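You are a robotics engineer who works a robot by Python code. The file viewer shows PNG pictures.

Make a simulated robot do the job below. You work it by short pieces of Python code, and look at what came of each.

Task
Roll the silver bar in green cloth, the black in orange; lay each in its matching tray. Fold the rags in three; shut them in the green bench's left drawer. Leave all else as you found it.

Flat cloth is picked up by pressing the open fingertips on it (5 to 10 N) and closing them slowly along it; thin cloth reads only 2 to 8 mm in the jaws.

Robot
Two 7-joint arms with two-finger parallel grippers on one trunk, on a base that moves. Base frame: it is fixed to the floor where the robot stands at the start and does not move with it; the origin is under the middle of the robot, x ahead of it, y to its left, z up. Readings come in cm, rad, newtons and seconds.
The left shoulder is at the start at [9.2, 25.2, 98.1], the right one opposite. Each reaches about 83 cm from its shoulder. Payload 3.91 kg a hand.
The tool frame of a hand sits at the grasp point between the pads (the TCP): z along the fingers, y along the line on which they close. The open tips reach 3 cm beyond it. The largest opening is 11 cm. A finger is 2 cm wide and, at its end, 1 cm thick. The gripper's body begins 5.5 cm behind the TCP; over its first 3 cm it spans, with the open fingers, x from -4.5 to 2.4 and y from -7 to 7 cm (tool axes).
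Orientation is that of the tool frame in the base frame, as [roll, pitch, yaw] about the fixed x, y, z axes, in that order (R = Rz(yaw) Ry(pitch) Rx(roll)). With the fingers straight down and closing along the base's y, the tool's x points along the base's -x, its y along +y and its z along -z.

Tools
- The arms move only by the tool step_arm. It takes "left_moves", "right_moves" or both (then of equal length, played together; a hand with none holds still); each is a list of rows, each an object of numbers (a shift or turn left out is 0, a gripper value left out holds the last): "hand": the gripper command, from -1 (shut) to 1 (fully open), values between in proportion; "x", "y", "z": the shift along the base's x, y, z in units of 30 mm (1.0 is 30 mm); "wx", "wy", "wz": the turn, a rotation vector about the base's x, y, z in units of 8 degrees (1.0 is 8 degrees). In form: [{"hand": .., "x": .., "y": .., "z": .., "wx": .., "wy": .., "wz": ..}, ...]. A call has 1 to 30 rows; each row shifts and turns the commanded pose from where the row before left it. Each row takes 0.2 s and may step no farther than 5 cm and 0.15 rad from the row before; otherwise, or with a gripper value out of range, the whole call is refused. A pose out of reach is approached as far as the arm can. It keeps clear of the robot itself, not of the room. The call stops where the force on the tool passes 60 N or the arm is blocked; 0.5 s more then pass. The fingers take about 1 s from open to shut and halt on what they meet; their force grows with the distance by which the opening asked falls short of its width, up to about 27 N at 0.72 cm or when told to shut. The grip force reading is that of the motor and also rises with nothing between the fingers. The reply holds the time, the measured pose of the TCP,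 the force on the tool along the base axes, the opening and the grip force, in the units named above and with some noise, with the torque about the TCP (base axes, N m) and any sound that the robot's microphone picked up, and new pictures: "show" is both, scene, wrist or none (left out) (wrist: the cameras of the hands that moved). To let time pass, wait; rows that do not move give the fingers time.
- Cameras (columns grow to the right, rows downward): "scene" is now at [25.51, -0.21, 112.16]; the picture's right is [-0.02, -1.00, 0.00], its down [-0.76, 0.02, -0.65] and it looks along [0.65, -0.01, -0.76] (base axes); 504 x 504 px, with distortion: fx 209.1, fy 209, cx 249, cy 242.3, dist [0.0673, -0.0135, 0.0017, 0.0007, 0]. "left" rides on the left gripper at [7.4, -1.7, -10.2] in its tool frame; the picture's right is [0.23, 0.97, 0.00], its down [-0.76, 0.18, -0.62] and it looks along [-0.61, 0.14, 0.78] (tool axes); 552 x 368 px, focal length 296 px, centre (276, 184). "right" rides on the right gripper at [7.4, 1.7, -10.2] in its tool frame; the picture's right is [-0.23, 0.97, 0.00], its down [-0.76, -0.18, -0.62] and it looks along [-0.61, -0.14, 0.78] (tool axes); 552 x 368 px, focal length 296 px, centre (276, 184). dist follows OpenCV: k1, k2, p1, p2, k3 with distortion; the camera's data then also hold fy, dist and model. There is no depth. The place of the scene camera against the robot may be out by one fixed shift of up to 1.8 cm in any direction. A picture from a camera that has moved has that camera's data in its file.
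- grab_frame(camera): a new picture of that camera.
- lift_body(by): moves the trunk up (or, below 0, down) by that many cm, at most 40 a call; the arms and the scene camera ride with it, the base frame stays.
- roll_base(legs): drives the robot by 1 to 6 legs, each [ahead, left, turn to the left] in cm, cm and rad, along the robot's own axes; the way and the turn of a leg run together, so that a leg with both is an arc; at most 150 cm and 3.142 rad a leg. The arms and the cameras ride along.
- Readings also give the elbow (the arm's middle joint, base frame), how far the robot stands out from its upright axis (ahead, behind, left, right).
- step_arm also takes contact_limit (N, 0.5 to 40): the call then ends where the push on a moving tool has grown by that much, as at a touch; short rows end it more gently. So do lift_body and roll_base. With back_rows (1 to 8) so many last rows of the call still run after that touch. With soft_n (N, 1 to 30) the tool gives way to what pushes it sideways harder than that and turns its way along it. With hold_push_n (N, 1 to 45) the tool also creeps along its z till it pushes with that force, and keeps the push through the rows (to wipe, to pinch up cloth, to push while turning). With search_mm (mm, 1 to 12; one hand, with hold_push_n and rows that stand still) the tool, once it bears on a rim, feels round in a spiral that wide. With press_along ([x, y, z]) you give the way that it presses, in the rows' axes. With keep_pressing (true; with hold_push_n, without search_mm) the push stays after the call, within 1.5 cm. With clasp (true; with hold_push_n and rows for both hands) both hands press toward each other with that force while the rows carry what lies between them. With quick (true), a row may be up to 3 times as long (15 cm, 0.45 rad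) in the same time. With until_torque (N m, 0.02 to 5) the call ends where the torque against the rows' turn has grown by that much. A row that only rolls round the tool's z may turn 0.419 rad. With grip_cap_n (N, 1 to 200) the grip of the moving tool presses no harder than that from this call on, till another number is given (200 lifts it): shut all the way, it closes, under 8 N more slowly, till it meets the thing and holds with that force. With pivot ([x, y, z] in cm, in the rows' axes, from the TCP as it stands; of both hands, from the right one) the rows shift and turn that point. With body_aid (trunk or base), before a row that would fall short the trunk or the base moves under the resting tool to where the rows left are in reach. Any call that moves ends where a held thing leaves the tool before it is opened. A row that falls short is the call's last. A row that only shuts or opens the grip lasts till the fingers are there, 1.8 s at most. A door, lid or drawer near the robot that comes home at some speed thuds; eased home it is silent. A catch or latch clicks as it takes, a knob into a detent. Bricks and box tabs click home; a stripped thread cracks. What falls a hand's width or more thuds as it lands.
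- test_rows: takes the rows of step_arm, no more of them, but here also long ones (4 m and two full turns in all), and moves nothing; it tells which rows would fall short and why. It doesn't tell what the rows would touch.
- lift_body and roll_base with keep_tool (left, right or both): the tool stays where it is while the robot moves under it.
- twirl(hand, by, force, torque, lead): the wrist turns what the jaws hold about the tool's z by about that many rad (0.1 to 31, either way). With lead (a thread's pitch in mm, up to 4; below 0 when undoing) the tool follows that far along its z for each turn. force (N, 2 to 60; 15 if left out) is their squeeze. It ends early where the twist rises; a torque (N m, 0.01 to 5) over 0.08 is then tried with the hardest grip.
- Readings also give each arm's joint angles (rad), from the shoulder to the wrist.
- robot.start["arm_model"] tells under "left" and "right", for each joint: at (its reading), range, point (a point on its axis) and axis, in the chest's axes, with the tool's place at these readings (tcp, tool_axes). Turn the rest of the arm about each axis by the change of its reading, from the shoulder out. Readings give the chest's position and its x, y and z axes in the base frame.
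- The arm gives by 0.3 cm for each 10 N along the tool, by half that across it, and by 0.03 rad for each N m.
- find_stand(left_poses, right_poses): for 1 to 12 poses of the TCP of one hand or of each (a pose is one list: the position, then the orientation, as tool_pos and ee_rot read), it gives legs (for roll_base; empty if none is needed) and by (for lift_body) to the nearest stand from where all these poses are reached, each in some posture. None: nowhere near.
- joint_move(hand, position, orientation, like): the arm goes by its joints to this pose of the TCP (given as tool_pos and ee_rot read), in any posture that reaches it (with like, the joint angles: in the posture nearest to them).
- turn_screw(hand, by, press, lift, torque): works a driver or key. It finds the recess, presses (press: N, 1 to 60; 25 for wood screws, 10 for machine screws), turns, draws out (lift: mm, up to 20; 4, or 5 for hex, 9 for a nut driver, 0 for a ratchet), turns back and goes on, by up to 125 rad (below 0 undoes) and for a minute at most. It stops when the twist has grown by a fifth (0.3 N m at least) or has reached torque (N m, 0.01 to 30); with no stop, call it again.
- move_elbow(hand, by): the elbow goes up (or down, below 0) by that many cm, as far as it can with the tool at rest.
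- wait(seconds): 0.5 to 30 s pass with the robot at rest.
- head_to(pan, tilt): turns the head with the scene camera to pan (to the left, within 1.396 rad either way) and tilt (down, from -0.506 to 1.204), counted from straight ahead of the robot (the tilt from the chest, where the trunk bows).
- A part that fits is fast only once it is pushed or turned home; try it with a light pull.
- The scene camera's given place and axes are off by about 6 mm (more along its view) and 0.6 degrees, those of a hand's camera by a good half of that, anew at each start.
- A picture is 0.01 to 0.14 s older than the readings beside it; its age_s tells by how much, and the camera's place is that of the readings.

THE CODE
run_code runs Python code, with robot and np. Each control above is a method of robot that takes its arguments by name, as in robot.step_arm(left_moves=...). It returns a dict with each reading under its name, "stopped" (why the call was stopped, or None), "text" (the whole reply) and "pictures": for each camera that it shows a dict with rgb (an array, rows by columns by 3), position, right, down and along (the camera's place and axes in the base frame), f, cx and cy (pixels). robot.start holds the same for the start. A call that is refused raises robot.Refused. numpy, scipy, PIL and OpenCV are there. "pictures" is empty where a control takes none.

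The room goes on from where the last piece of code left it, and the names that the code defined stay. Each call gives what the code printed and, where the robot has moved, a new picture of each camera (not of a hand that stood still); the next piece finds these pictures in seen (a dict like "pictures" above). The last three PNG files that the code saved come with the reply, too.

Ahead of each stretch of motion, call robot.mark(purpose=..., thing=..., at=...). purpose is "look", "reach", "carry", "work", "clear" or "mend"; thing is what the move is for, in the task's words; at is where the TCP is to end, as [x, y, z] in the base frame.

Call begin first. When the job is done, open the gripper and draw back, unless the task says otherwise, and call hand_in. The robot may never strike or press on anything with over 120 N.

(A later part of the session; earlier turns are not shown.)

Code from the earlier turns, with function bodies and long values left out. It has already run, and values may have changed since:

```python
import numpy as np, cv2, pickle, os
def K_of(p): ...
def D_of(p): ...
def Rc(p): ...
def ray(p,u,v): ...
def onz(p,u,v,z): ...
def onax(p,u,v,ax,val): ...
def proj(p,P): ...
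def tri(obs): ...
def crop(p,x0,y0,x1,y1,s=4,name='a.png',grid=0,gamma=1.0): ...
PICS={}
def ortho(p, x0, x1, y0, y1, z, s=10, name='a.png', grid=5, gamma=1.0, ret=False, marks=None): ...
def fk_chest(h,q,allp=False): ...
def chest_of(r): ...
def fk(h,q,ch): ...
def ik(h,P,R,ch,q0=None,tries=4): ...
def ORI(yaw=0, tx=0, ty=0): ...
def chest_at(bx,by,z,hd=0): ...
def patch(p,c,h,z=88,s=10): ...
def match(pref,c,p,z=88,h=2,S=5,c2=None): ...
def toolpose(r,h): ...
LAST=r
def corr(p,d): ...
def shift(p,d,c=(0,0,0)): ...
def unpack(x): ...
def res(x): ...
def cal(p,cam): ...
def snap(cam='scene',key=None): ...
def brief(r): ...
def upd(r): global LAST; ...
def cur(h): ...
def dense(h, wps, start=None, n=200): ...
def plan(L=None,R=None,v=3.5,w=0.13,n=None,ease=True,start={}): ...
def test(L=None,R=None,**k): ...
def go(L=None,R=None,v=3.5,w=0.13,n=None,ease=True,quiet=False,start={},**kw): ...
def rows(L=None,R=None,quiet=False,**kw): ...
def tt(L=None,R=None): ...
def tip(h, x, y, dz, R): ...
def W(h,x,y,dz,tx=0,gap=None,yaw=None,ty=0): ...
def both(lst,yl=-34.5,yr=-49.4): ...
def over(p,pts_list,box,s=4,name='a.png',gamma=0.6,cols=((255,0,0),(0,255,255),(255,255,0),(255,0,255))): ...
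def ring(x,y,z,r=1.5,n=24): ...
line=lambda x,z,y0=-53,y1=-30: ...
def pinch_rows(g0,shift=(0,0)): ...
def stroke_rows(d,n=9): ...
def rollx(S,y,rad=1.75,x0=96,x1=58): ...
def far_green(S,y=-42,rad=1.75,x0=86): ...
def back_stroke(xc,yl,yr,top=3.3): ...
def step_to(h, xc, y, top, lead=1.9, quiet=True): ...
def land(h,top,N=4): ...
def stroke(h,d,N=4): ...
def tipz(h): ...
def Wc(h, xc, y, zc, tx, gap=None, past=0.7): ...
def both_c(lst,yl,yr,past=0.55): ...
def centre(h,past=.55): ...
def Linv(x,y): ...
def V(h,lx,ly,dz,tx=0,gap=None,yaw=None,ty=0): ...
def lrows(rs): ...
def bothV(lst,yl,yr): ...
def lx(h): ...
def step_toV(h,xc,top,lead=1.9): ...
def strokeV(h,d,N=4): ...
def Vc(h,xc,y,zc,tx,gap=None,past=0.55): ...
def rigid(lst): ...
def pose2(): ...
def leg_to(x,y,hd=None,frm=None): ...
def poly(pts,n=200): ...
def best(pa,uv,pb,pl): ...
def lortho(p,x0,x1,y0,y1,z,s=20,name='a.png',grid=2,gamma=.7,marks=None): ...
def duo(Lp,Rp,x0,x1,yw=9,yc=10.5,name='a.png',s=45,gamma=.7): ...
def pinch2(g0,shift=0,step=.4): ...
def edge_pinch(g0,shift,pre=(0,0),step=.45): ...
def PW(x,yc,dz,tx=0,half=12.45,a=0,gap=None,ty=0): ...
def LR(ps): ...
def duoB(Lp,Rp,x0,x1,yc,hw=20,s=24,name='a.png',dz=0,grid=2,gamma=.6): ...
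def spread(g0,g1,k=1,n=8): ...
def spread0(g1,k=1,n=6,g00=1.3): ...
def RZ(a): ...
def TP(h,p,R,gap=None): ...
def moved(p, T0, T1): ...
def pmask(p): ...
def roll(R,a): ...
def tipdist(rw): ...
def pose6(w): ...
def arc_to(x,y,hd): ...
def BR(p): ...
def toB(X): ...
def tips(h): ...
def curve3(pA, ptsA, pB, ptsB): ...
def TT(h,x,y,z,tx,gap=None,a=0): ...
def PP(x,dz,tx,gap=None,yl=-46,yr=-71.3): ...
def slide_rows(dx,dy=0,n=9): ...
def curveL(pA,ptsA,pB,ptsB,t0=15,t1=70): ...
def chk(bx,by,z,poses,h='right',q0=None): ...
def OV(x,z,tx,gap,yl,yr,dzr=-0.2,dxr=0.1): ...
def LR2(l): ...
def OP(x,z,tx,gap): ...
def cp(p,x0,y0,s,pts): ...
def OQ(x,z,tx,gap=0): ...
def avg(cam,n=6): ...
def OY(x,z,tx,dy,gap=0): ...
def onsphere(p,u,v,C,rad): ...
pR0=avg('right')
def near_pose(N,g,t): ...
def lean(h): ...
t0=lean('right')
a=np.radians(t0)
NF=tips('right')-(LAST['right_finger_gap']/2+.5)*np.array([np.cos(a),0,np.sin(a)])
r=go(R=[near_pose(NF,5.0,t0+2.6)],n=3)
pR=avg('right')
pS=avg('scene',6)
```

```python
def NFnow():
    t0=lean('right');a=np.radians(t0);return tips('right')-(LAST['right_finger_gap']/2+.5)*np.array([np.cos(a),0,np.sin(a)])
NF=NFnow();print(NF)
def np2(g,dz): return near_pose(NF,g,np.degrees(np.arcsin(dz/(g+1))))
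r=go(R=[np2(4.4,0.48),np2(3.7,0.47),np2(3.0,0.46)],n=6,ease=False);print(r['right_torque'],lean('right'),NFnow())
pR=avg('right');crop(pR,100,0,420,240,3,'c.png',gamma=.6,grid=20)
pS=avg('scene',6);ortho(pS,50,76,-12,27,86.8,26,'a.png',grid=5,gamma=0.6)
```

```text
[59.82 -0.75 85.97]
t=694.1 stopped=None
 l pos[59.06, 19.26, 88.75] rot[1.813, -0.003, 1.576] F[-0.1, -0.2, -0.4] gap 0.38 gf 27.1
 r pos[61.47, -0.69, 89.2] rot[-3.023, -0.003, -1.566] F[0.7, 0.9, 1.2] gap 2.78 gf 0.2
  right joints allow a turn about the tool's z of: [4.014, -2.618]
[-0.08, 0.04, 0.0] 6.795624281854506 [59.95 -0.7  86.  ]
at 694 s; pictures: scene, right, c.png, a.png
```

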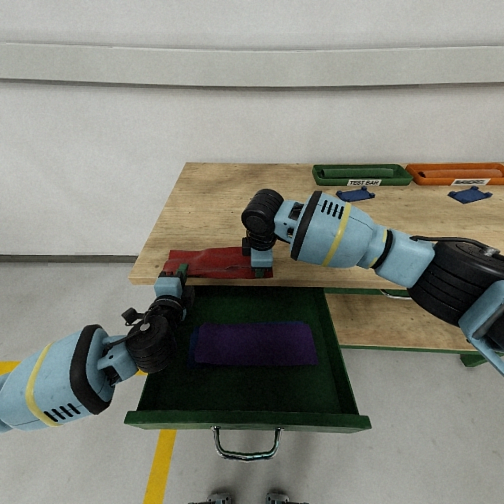

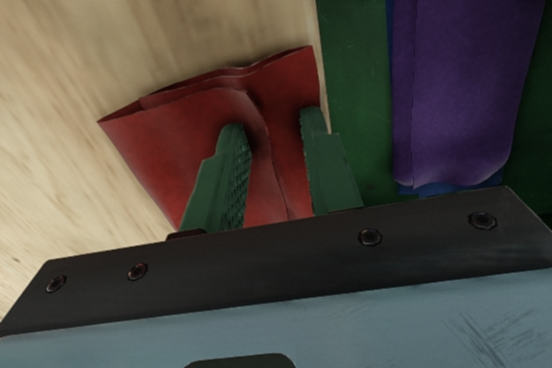

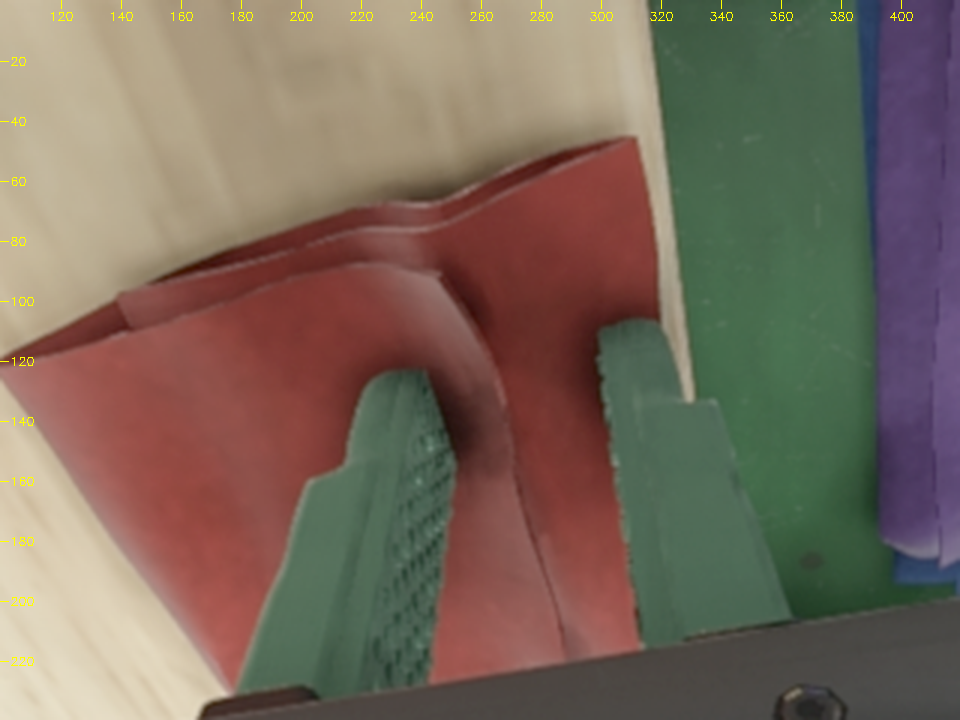

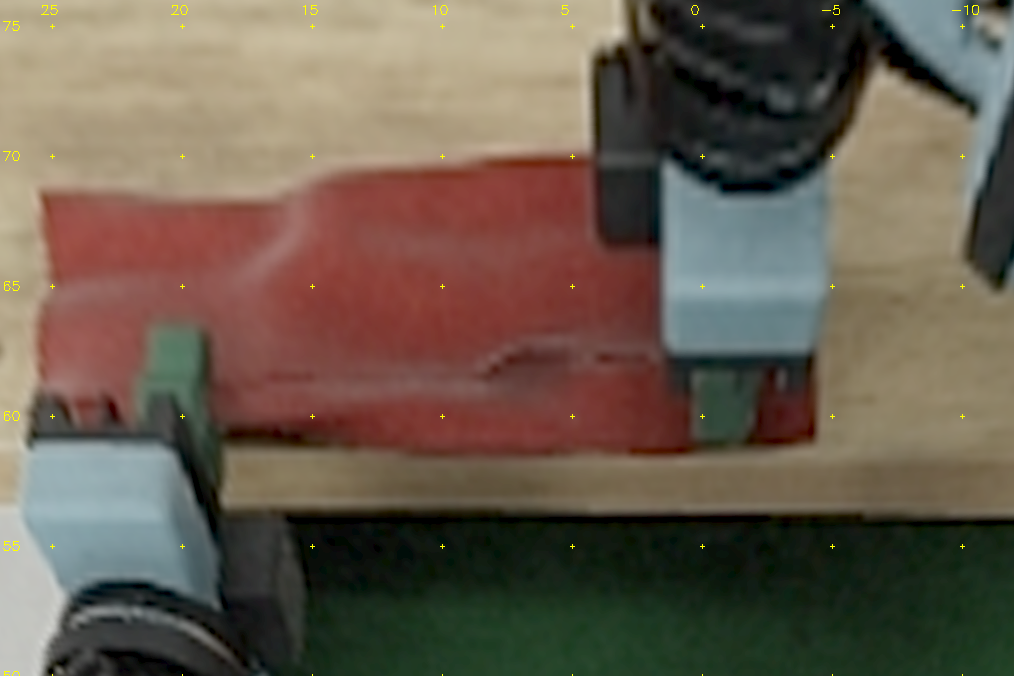

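```python
p0=PICS['r_f0']
print('before',[onz(p0,u,v,z)[:2].round(2).tolist() for u,v,z in[(109,141.5,86.3),(153,109,86.4),(261.5,74.5,86.6),(351,37,86.2),(280,130,86.6)]])
print('now   ',[onz(pR,u,v,z)[:2].round(2).tolist() for u,v,z in[(97,122,86.3),(139,97,86.4),(246.5,90.5,87.1),(311.5,45.5,86.2),(267,130,86.7)]])
crop(pR,80,30,340,160,4,'c.png',gamma=.6,grid=20)
```

```text
before [[72.13, -2.06], [68.89, -3.27], [63.37, -3.8], [59.5, -4.35], [63.18, -1.04]]
now    [[71.13, -2.86], [67.98, -3.75], [62.45, -3.36], [59.5, -4.39], [62.15, -1.14]]
at 694 s; pictures: c.png
```

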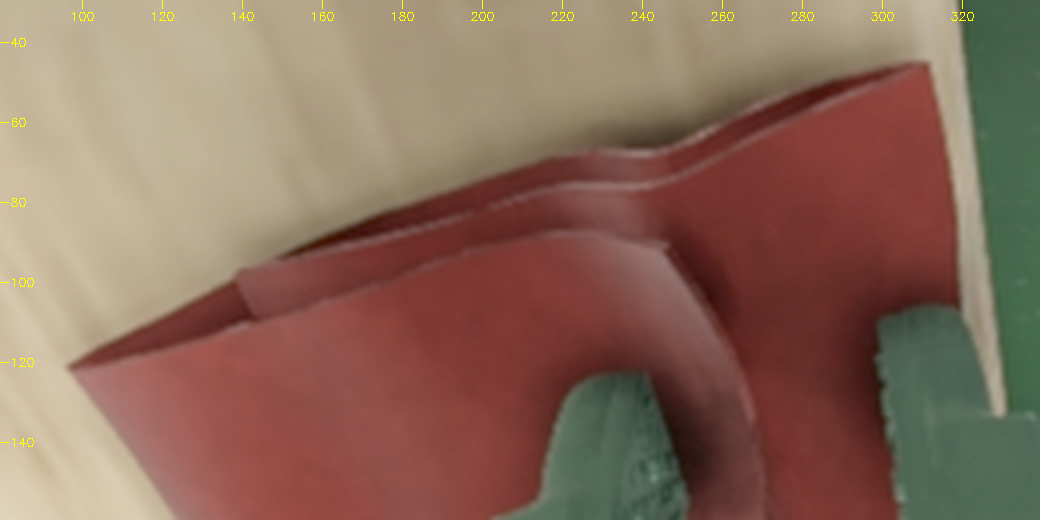

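```python
r=go(R=[W('right',61.9,-0.7,1.7,5,2.8),W('right',63.9,-0.5,1.7,-3,2.8)],v=0.9)
pR=avg('right');PICS['r_f1']=pR;crop(pR,100,0,420,240,3,'c.png',gamma=.6,grid=20)
pS=avg('scene',6);ortho(pS,50,76,-12,27,86.8,26,'a.png',grid=5,gamma=0.6)
```

```text
t=695.7 stopped=None
 l pos[59.06, 19.25, 88.75] rot[1.813, -0.003, 1.576] F[-0.1, -0.2, 0.1] gap 0.38 gf 26.6
 r pos[64.02, -0.48, 90.56] rot[3.089, 0.002, -1.571] F[0.1, 0.5, -0.2] gap 2.78 gf 0.1
  right joints allow a turn about the tool's z of: [4.014, -2.269]
at 696 s; pictures: scene, right, c.png, a.png
```

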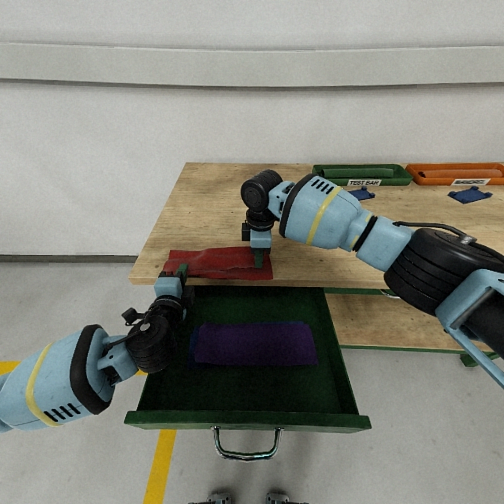

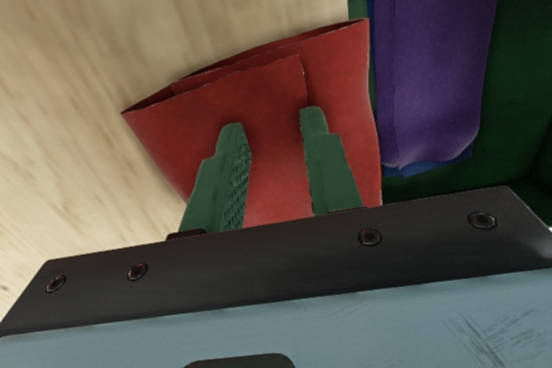

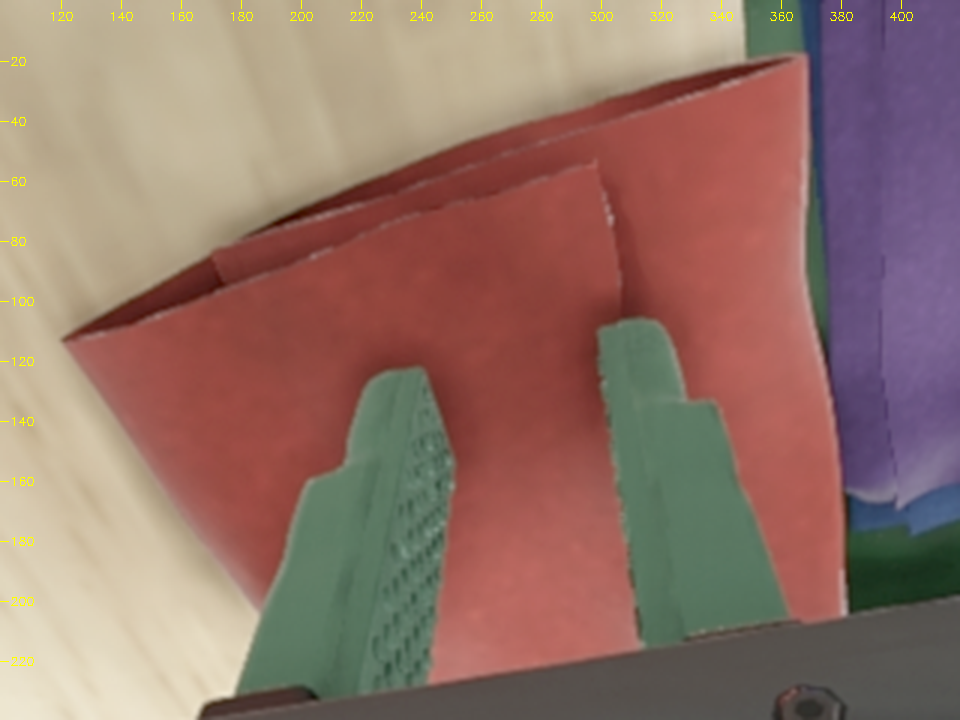

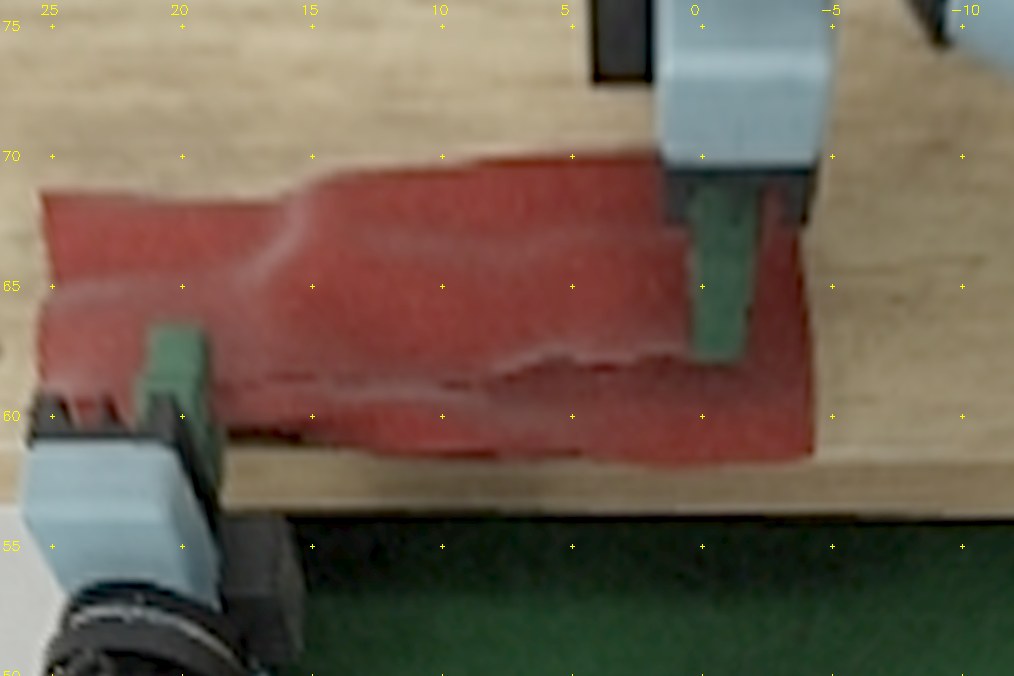

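```python
print([onz(pR,u,v,86.7)[:2].round(2).tolist() for u,v in[(298.5,53),(304,75),(307,103)]])
r=go(R=[W('right',63.1,-0.5,1.5,-3,2.8),W('right',63.05,-0.5,0.65,-3,2.8)],v=0.7,quiet=True)
r=rows(R=[{}]*5,hold_push_n=2.5,press_along=[0,0,-1]);print(tips('right'),r['right_torque'])
pR=avg('right');PICS['r_f2']=pR;crop(pR,190,20,380,220,5,'c.png',gamma=.55,grid=20)
pS=avg('scene',6);crop(pS,225,240,290,290,14,'a.png',gamma=.55)
```

```text
[[62.01, -3.65], [61.94, -2.62], [62.03, -1.2]]
t=698.2 stopped=None
 l pos[59.05, 19.26, 88.74] rot[1.813, -0.003, 1.576] F[-0.2, -0.2, -0.2] gap 0.38 gf 27.1
 r pos[63.23, -0.56, 89.28] rot[3.094, 0.002, -1.571] F[0.6, 0.7, 2.8] gap 2.78 gf 0.2
  right joints allow a turn about the tool's z of: [4.014, -2.443]
[63.09 -0.55 86.28] [-0.11, -0.04, 0.02]
at 698 s; pictures: scene, right, c.png, a.png
```

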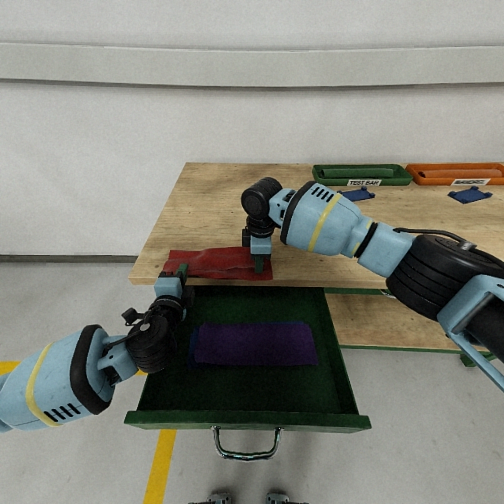

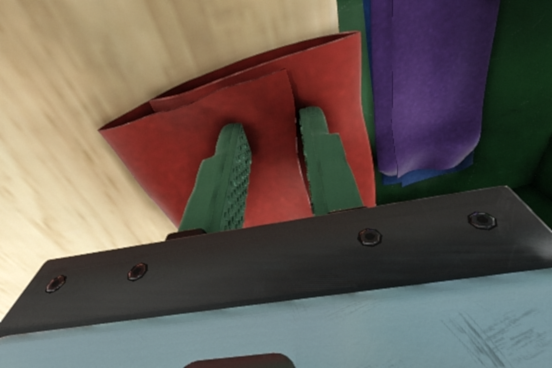

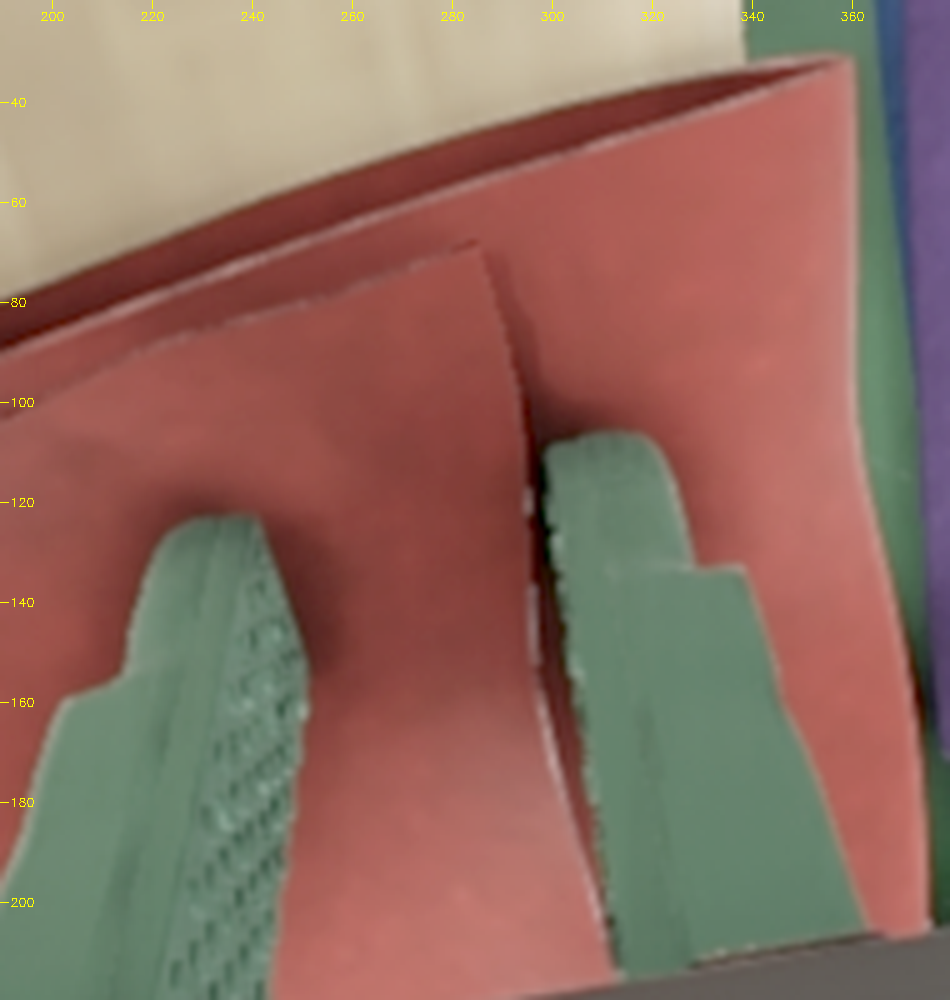

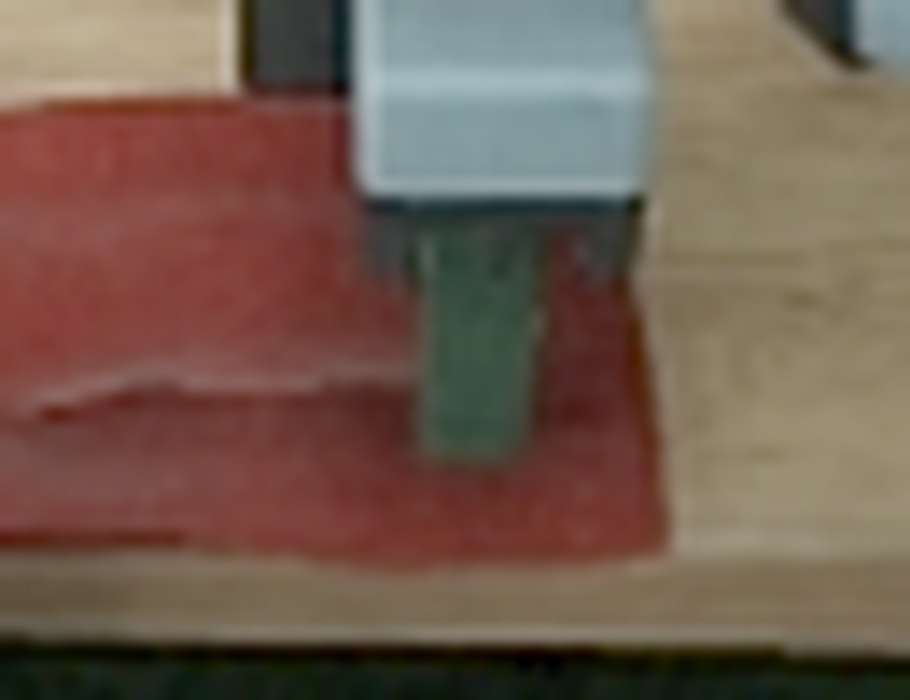

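```python
print(cur('left'),cur('right'))
print(tips('left'),tips('right'))
pS=snap('scene','s0'); pR=snap('right','r0'); pL=snap('left','l0')
from PIL import Image
Image.fromarray(pS['rgb']).resize((1008,1008),Image.LANCZOS).save('s.png')
Image.fromarray(pR['rgb']).resize((1104,736),Image.LANCZOS).save('r.png')
Image.fromarray(pL['rgb']).resize((1104,736),Image.LANCZOS).save('l.png')
```

```text
(array([59.05, 19.26, 88.74]), array([[-0.01,  0.24,  0.97],
       [ 1.  , -0.  ,  0.01],
       [ 0.  ,  0.97, -0.24]])) (array([63.23, -0.56, 89.28]), array([[-0.  , -1.  , -0.05],
       [-1.  ,  0.  ,  0.  ],
       [-0.  ,  0.05, -1.  ]]))
[61.96 19.28 88.02] [63.09 -0.55 86.28]
at 698 s; pictures: s.png, r.png, l.png
```

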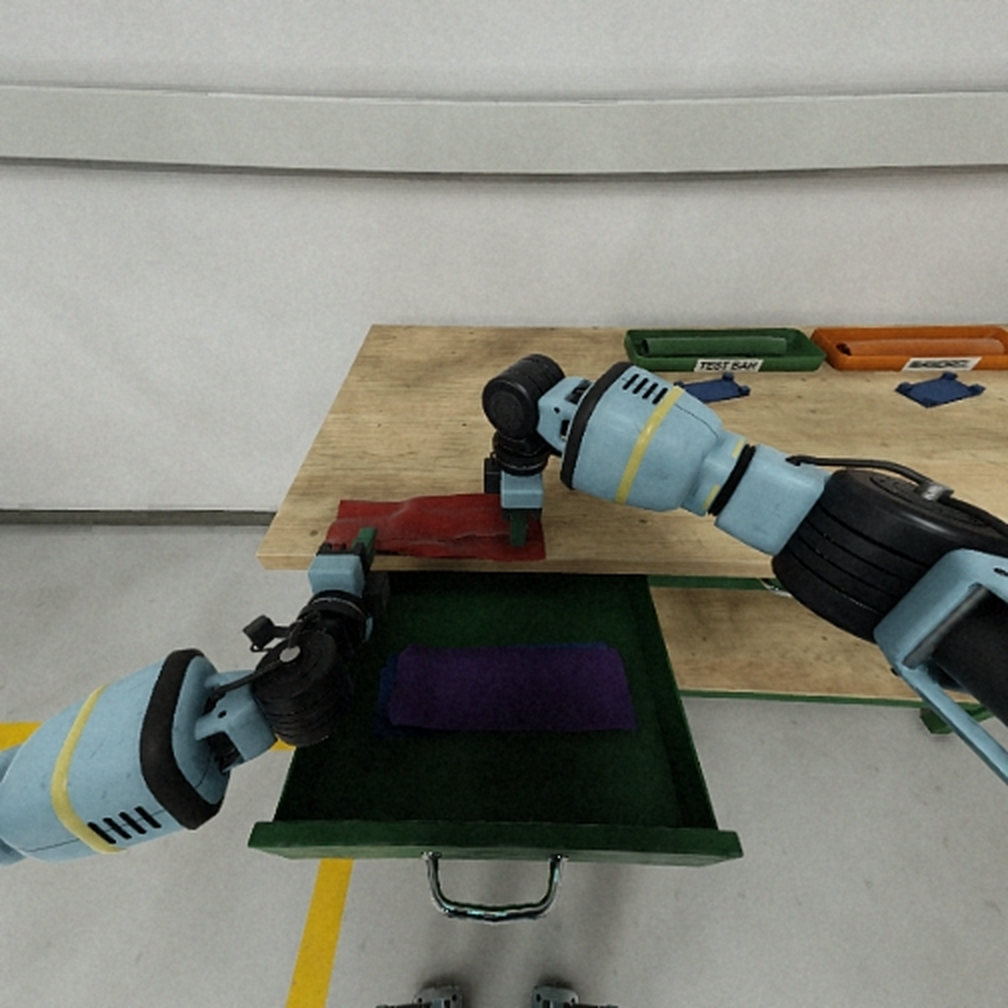

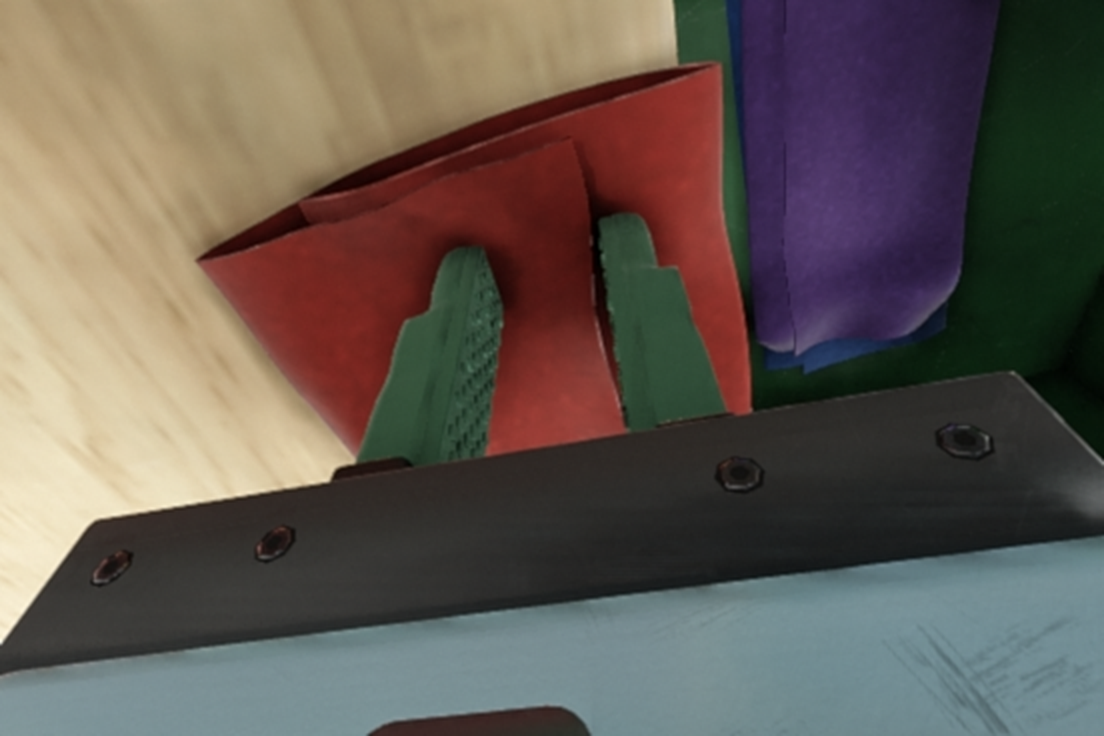

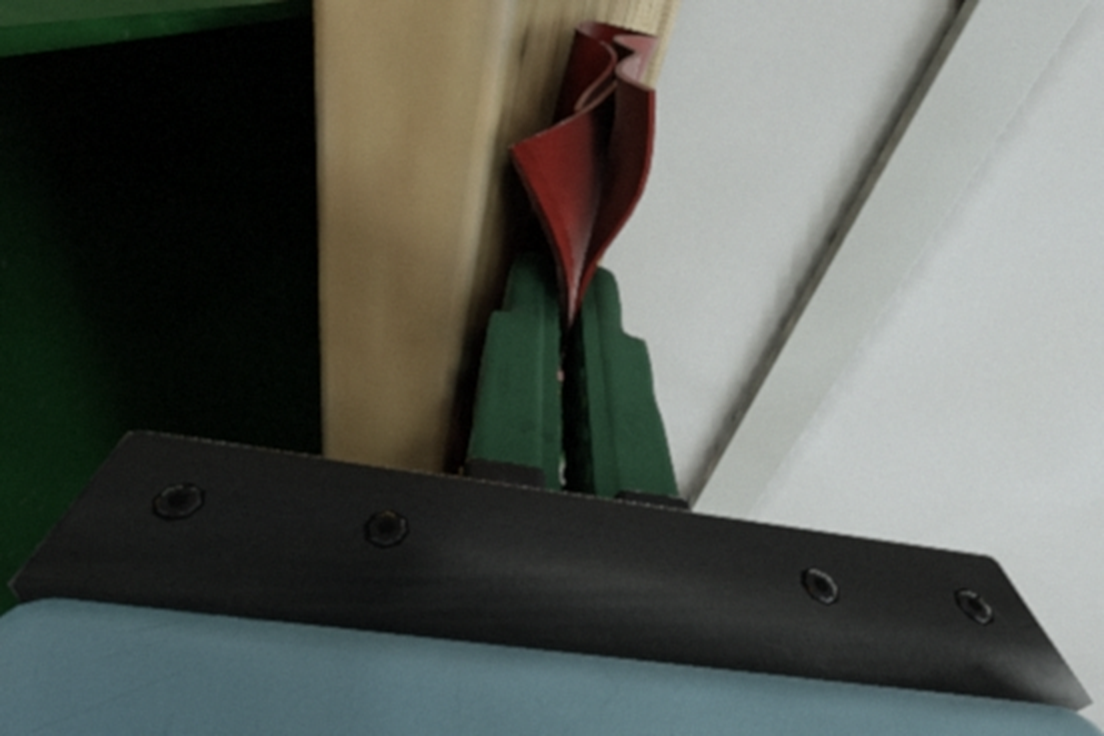

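```python
robot.mark(purpose='mend',thing="red rag: pinch its top flap's edge",at=[64.5,-0.5,89.3])
rr=[dict(gap=2.35,x=.22),dict(gap=1.9,x=.23),dict(gap=1.45,x=.23),dict(gap=0.0,x=.6),{},{},{}]
r=rows(R=rr)
pR=snap('right','r1')
Image.fromarray(pR['rgb']).resize((1104,736),Image.LANCZOS).save('r.png')
print(tips('right'))
```

```text
t=699.7 stopped=None
 l pos[59.05, 19.23, 88.75] rot[1.813, -0.003, 1.576] F[0.3, -1.6, -0.4] gap 0.38 gf 27.3
 r pos[64.41, -0.45, 89.26] rot[3.088, 0.002, -1.571] F[-1.4, 2.0, 3.1] gap 0.22 gf 26.8
  right joints allow a turn about the tool's z of: [4.014, -2.269]
[64.25 -0.44 86.26]
at 700 s; pictures: scene, right, r.png
```

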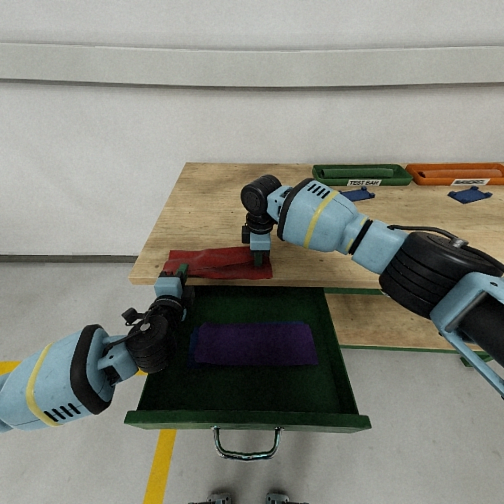

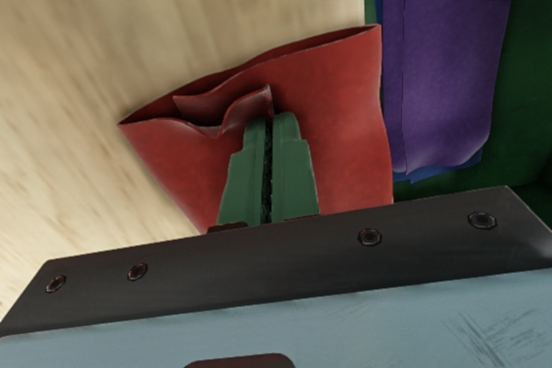

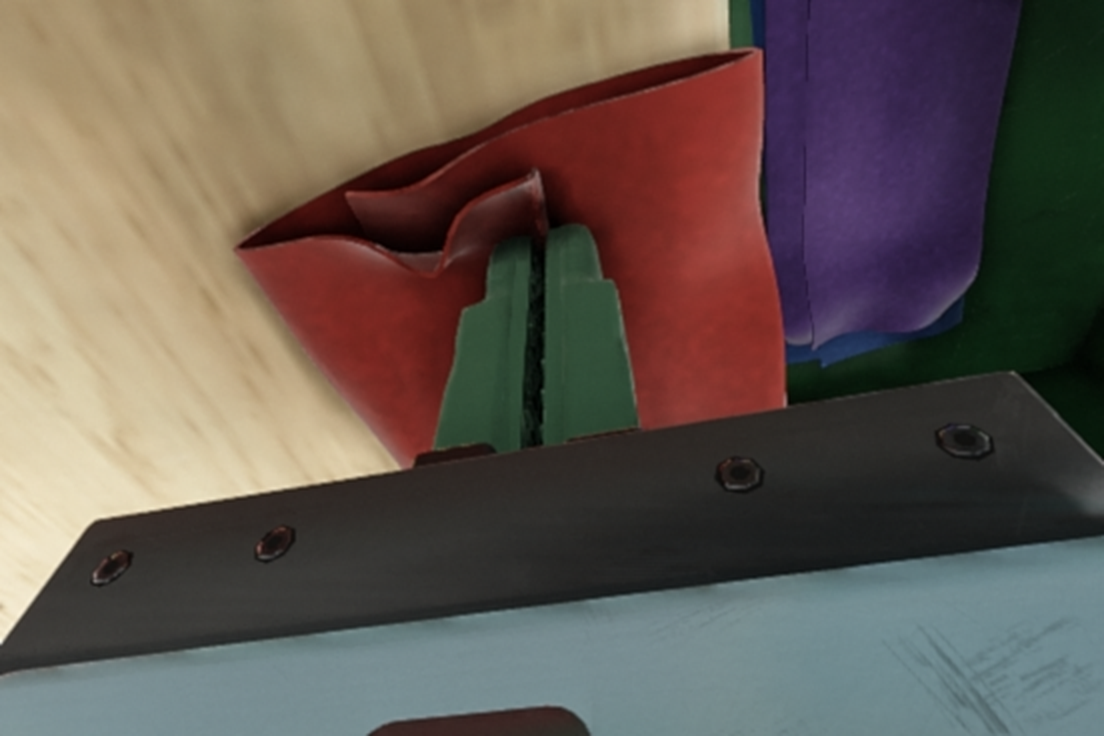

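```python
robot.mark(purpose='mend',thing="red rag: draw its top flap up to the near fold",at=[63,-0.5,91.3])
r=go(R=[TT('right',63.6,-0.45,88.3,8,0)],v=2.0)
pR=snap('right','r1'); pS=snap('scene','s1')
Image.fromarray(pR['rgb']).resize((1104,736),Image.LANCZOS).save('r.png')
crop(pS,150,225,300,300,7,'s.png')
print(tips('right'))
```

```text
t=700.7 stopped=None
 l pos[59.08, 19.26, 88.76] rot[1.813, -0.003, 1.576] F[-0.1, -1.1, -0.5] gap 0.38 gf 27.1
 r pos[63.19, -0.54, 91.24] rot[-3.0, -0.001, -1.569] F[-0.4, 1.8, -0.6] gap 0.22 gf 26.7
  right joints allow a turn about the tool's z of: [4.014, -2.618]
[63.61 -0.54 88.27]
at 701 s; pictures: scene, right, r.png, s.png
```

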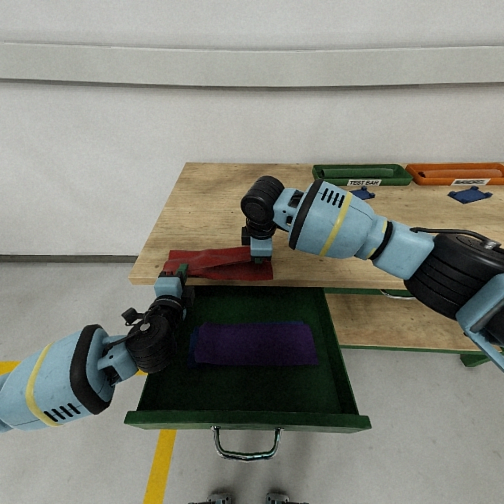

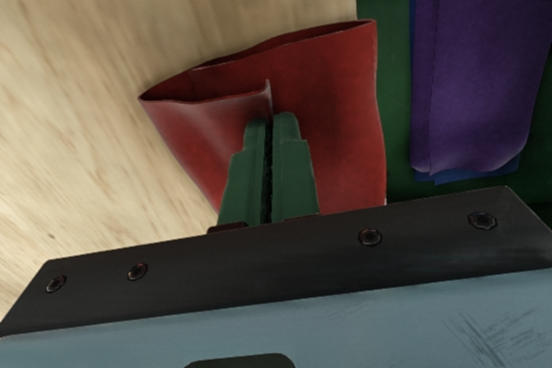

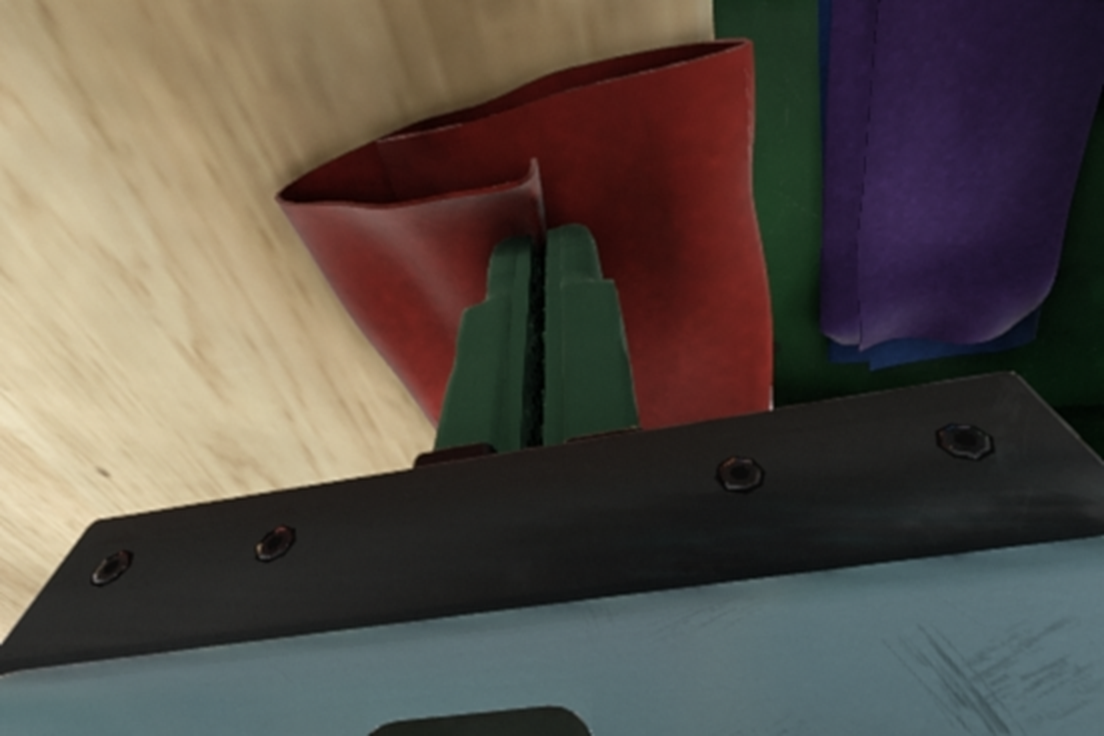

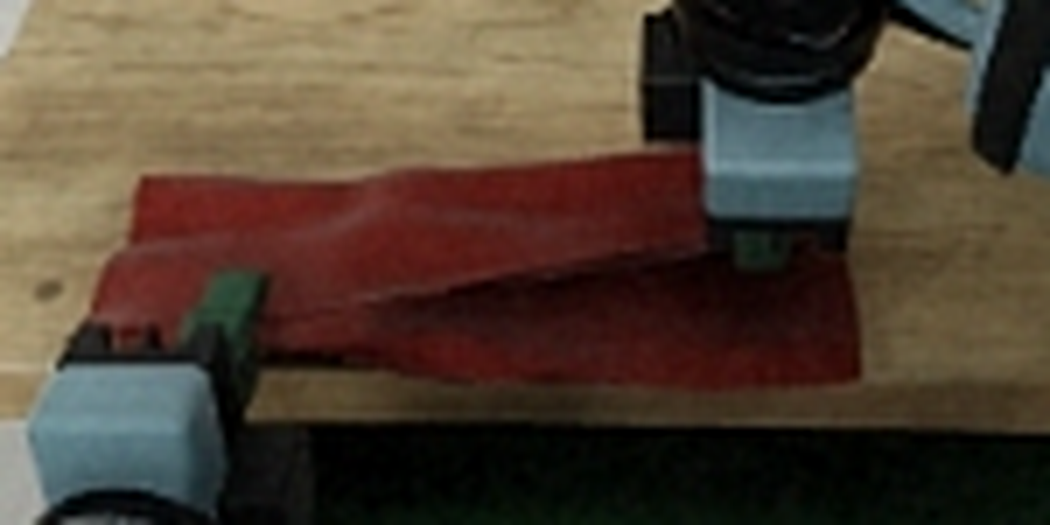

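```python
for nm,uv,z in [('farfold',(277/2,198/2),86.3),('farfold hi',(277/2,198/2),87),('mid edge',(378/2,142/2),86.5),('nearfold',(752/2,41/2),86.2),('flapcorner',(535/2,158/2),88.0),('nearfold in',(772/2,405/2),86.2),('farfold in',(435/2,422/2),86.3)]:
    print(nm,np.round(onz(pR,uv,z),2))
```

```text
Traceback (most recent call last):
  File "code272", line 2, in <module>
    print(nm,np.round(onz(pR,uv,z),2))
                      ~~~^^^^^^^^^
TypeError: onz() missing 1 required positional argument: 'z'
at 701 s; pictures: none, as the robot has not moved
```

```python
for nm,uv,z in [('farfold',(277/2,198/2),86.3),('farfold hi',(277/2,198/2),87),('mid edge',(378/2,142/2),86.5),('nearfold',(752/2,41/2),86.2),('flapcorner',(535/2,158/2),88.0),('nearfold in',(772/2,405/2),86.2),('farfold in',(435/2,422/2),86.3)]:
    print(nm,np.round(onz(pR,*uv,z),2))
```

```text
farfold [71.55 -2.8  86.3 ]
farfold hi [71.01 -3.03 87.  ]
mid edge [67.77 -3.79 86.5 ]
nearfold [58.52 -4.2  86.2 ]
flapcorner [63.46 -3.16 88.  ]
nearfold in [58.12  6.86 86.2 ]
farfold in [70.1   6.42 86.3 ]
at 701 s; pictures: none, as the robot has not moved
```

```python
robot.mark(purpose='mend',thing="red rag: draw its top flap up to the near fold",at=[58,-0.5,89.5])
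Rr=[TT('right',62.4,-0.5,89.2,22,0),TT('right',61.0,-0.6,88.8,36,0),TT('right',60.2,-0.6,87.5,46,0)]
if 'every row' in tt(R=Rr):
    r=go(R=Rr,v=1.5)
pR=snap('right','r2'); pS=snap('scene','s2')
Image.fromarray(pR['rgb']).resize((1104,736),Image.LANCZOS).save('r.png')
crop(pS,150,225,300,300,7,'s.png')
print(tips('right'))
```

```text
5 rows: every row is in reach
t=703.0 stopped=None
 l pos[59.07, 19.26, 88.76] rot[1.813, -0.003, 1.576] F[0.3, 0.1, -0.6] gap 0.38 gf 27.0
 r pos[58.08, -0.6, 89.52] rot[-2.337, -0.003, -1.571] F[0.3, 0.9, -0.4] gap 0.19 gf 26.9
  right joints allow a turn about the tool's z of: [3.665, -3.84]
[60.24 -0.61 87.44]
at 703 s; pictures: scene, right, r.png, s.png
```

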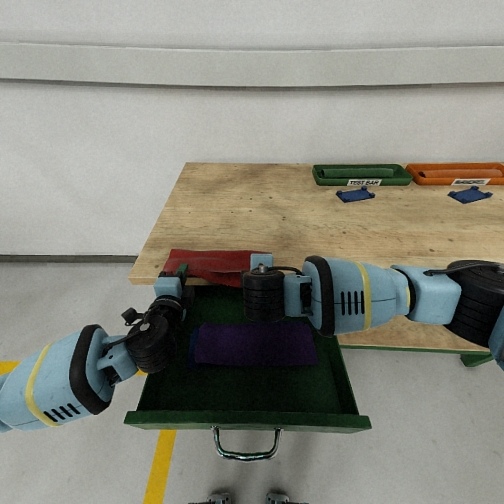

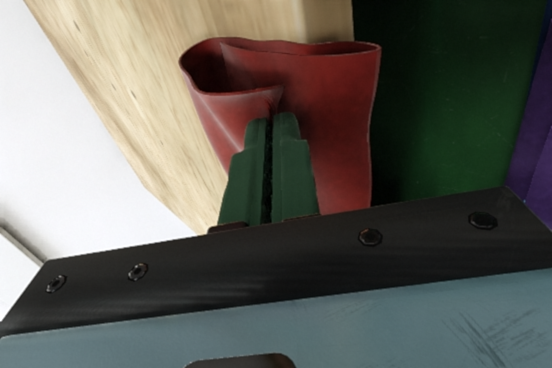

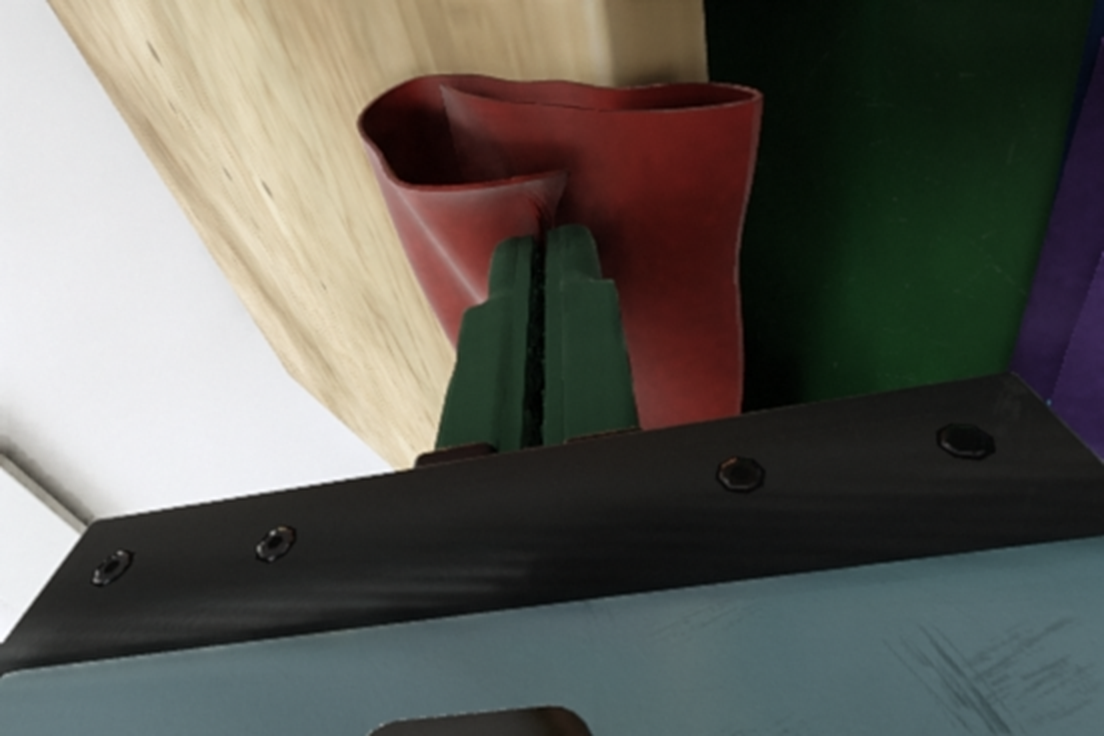

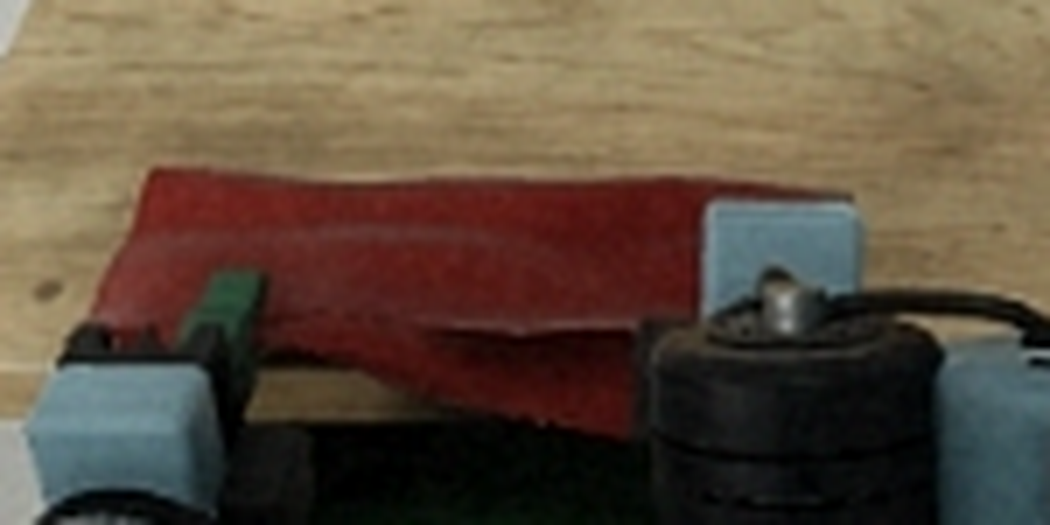

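```python
prof=[('nearfold',762,95),('bottom',720,83),('bottom',640,88),('bottom',560,80),('bottom',500,80),('bottom',450,75),('bottom',410,80),('bottom',375,100),('farfold',358,122),('top',375,150),('top',400,184),('top',470,187),('top',540,178),('flapcorner',566,171),('midedge',440,86),('mid',520,103),('mid',600,109),('mid',700,106)]
for Y in (-3.5,-4.2,-5):
    print(Y,[ (nm,tuple(np.round(onax(pR,u/2,v/2,1,Y)[[0,2]],1).tolist())) for nm,u,v in prof])
print(pR['position'])
ortho(pS,48,76,-10,30,86.2,s=24,name='o.png',grid=2)
```

```text
-3.5 [('nearfold', (56.6, 83.9)), ('bottom', (58.1, 83.2)), ('bottom', (60.1, 83.6)), ('bottom', (63.6, 83.0)), ('bottom', (66.4, 83.1)), ('bottom', (69.9, 82.6)), ('bottom', (71.9, 83.1)), ('bottom', (71.1, 85.2)), ('farfold', (69.1, 87.0)), ('top', (65.3, 88.5)), ('top', (62.0, 89.8)), ('top', (59.9, 89.3)), ('top', (58.6, 88.5)), ('flapcorner', (58.3, 88.1)), ('midedge', (69.0, 83.7)), ('mid', (63.3, 84.9)), ('mid', (60.2, 85.0)), ('mid', (57.6, 84.6))]
-4.2 [('nearfold', (55.4, 85.8)), ('bottom', (56.6, 85.3)), ('bottom', (58.3, 85.6)), ('bottom', (61.2, 85.1)), ('bottom', (63.5, 85.2)), ('bottom', (66.5, 84.8)), ('bottom', (68.1, 85.2)), ('bottom', (67.5, 86.9)), ('farfold', (65.8, 88.5)), ('top', (62.6, 89.7)), ('top', (59.9, 90.7)), ('top', (58.1, 90.4)), ('top', (57.1, 89.7)), ('flapcorner', (56.8, 89.4)), ('midedge', (65.7, 85.7)), ('mid', (61.0, 86.7)), ('mid', (58.4, 86.8)), ('mid', (56.3, 86.4))]
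-5 [('nearfold', (54.1, 88.1)), ('bottom', (55.0, 87.7)), ('bottom', (56.3, 87.9)), ('bottom', (58.5, 87.6)), ('bottom', (60.3, 87.6)), ('bottom', (62.5, 87.3)), ('bottom', (63.8, 87.6)), ('bottom', (63.3, 88.9)), ('farfold', (62.0, 90.1)), ('top', (59.6, 91.1)), ('top', (57.5, 91.9)), ('top', (56.1, 91.6)), ('top', (55.3, 91.1)), ('flapcorner', (55.1, 90.8)), ('midedge', (61.9, 88.0)), ('mid', (58.3, 88.7)), ('mid', (56.3, 88.8)), ('mid', (54.7, 88.6))]
[49.58 -7.63 95.54]
at 703 s; pictures: o.png
```

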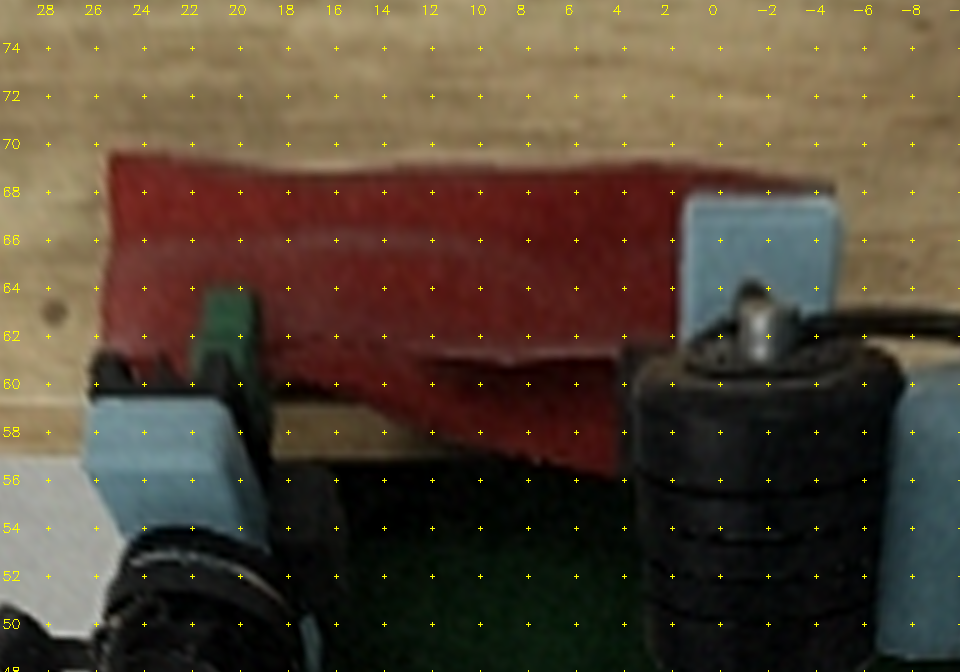

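```python
robot.mark(purpose='mend',thing="red rag: peel its top flap up to shift the far fold",at=[60,1.7,96])
Rr=[TT('right',61.5,0.6,90.5,42,0),TT('right',62.0,1.7,94.3,36,0)]
if 'every row' in tt(R=Rr):
    r=go(R=Rr,v=1.5)
pR=snap('right','r3'); pS=snap('scene','s3')
Image.fromarray(pR['rgb']).resize((1104,736),Image.LANCZOS).save('r.png')
crop(pS,150,225,300,300,7,'s.png')
print(tips('right'))
```

```text
2 rows: every row is in reach
t=704.9 stopped=None
 l pos[59.09, 19.27, 88.68] rot[1.813, -0.003, 1.576] F[-0.2, 0.1, -0.7] gap 0.38 gf 27.3
 r pos[60.28, 1.68, 96.85] rot[-2.519, 0.0, -1.573] F[0.2, 0.8, -0.4] gap 0.19 gf 27.0
  right joints allow a turn about the tool's z of: [3.84, -3.491]
[62.03  1.68 94.41]
at 705 s; pictures: scene, right, r.png, s.png
```

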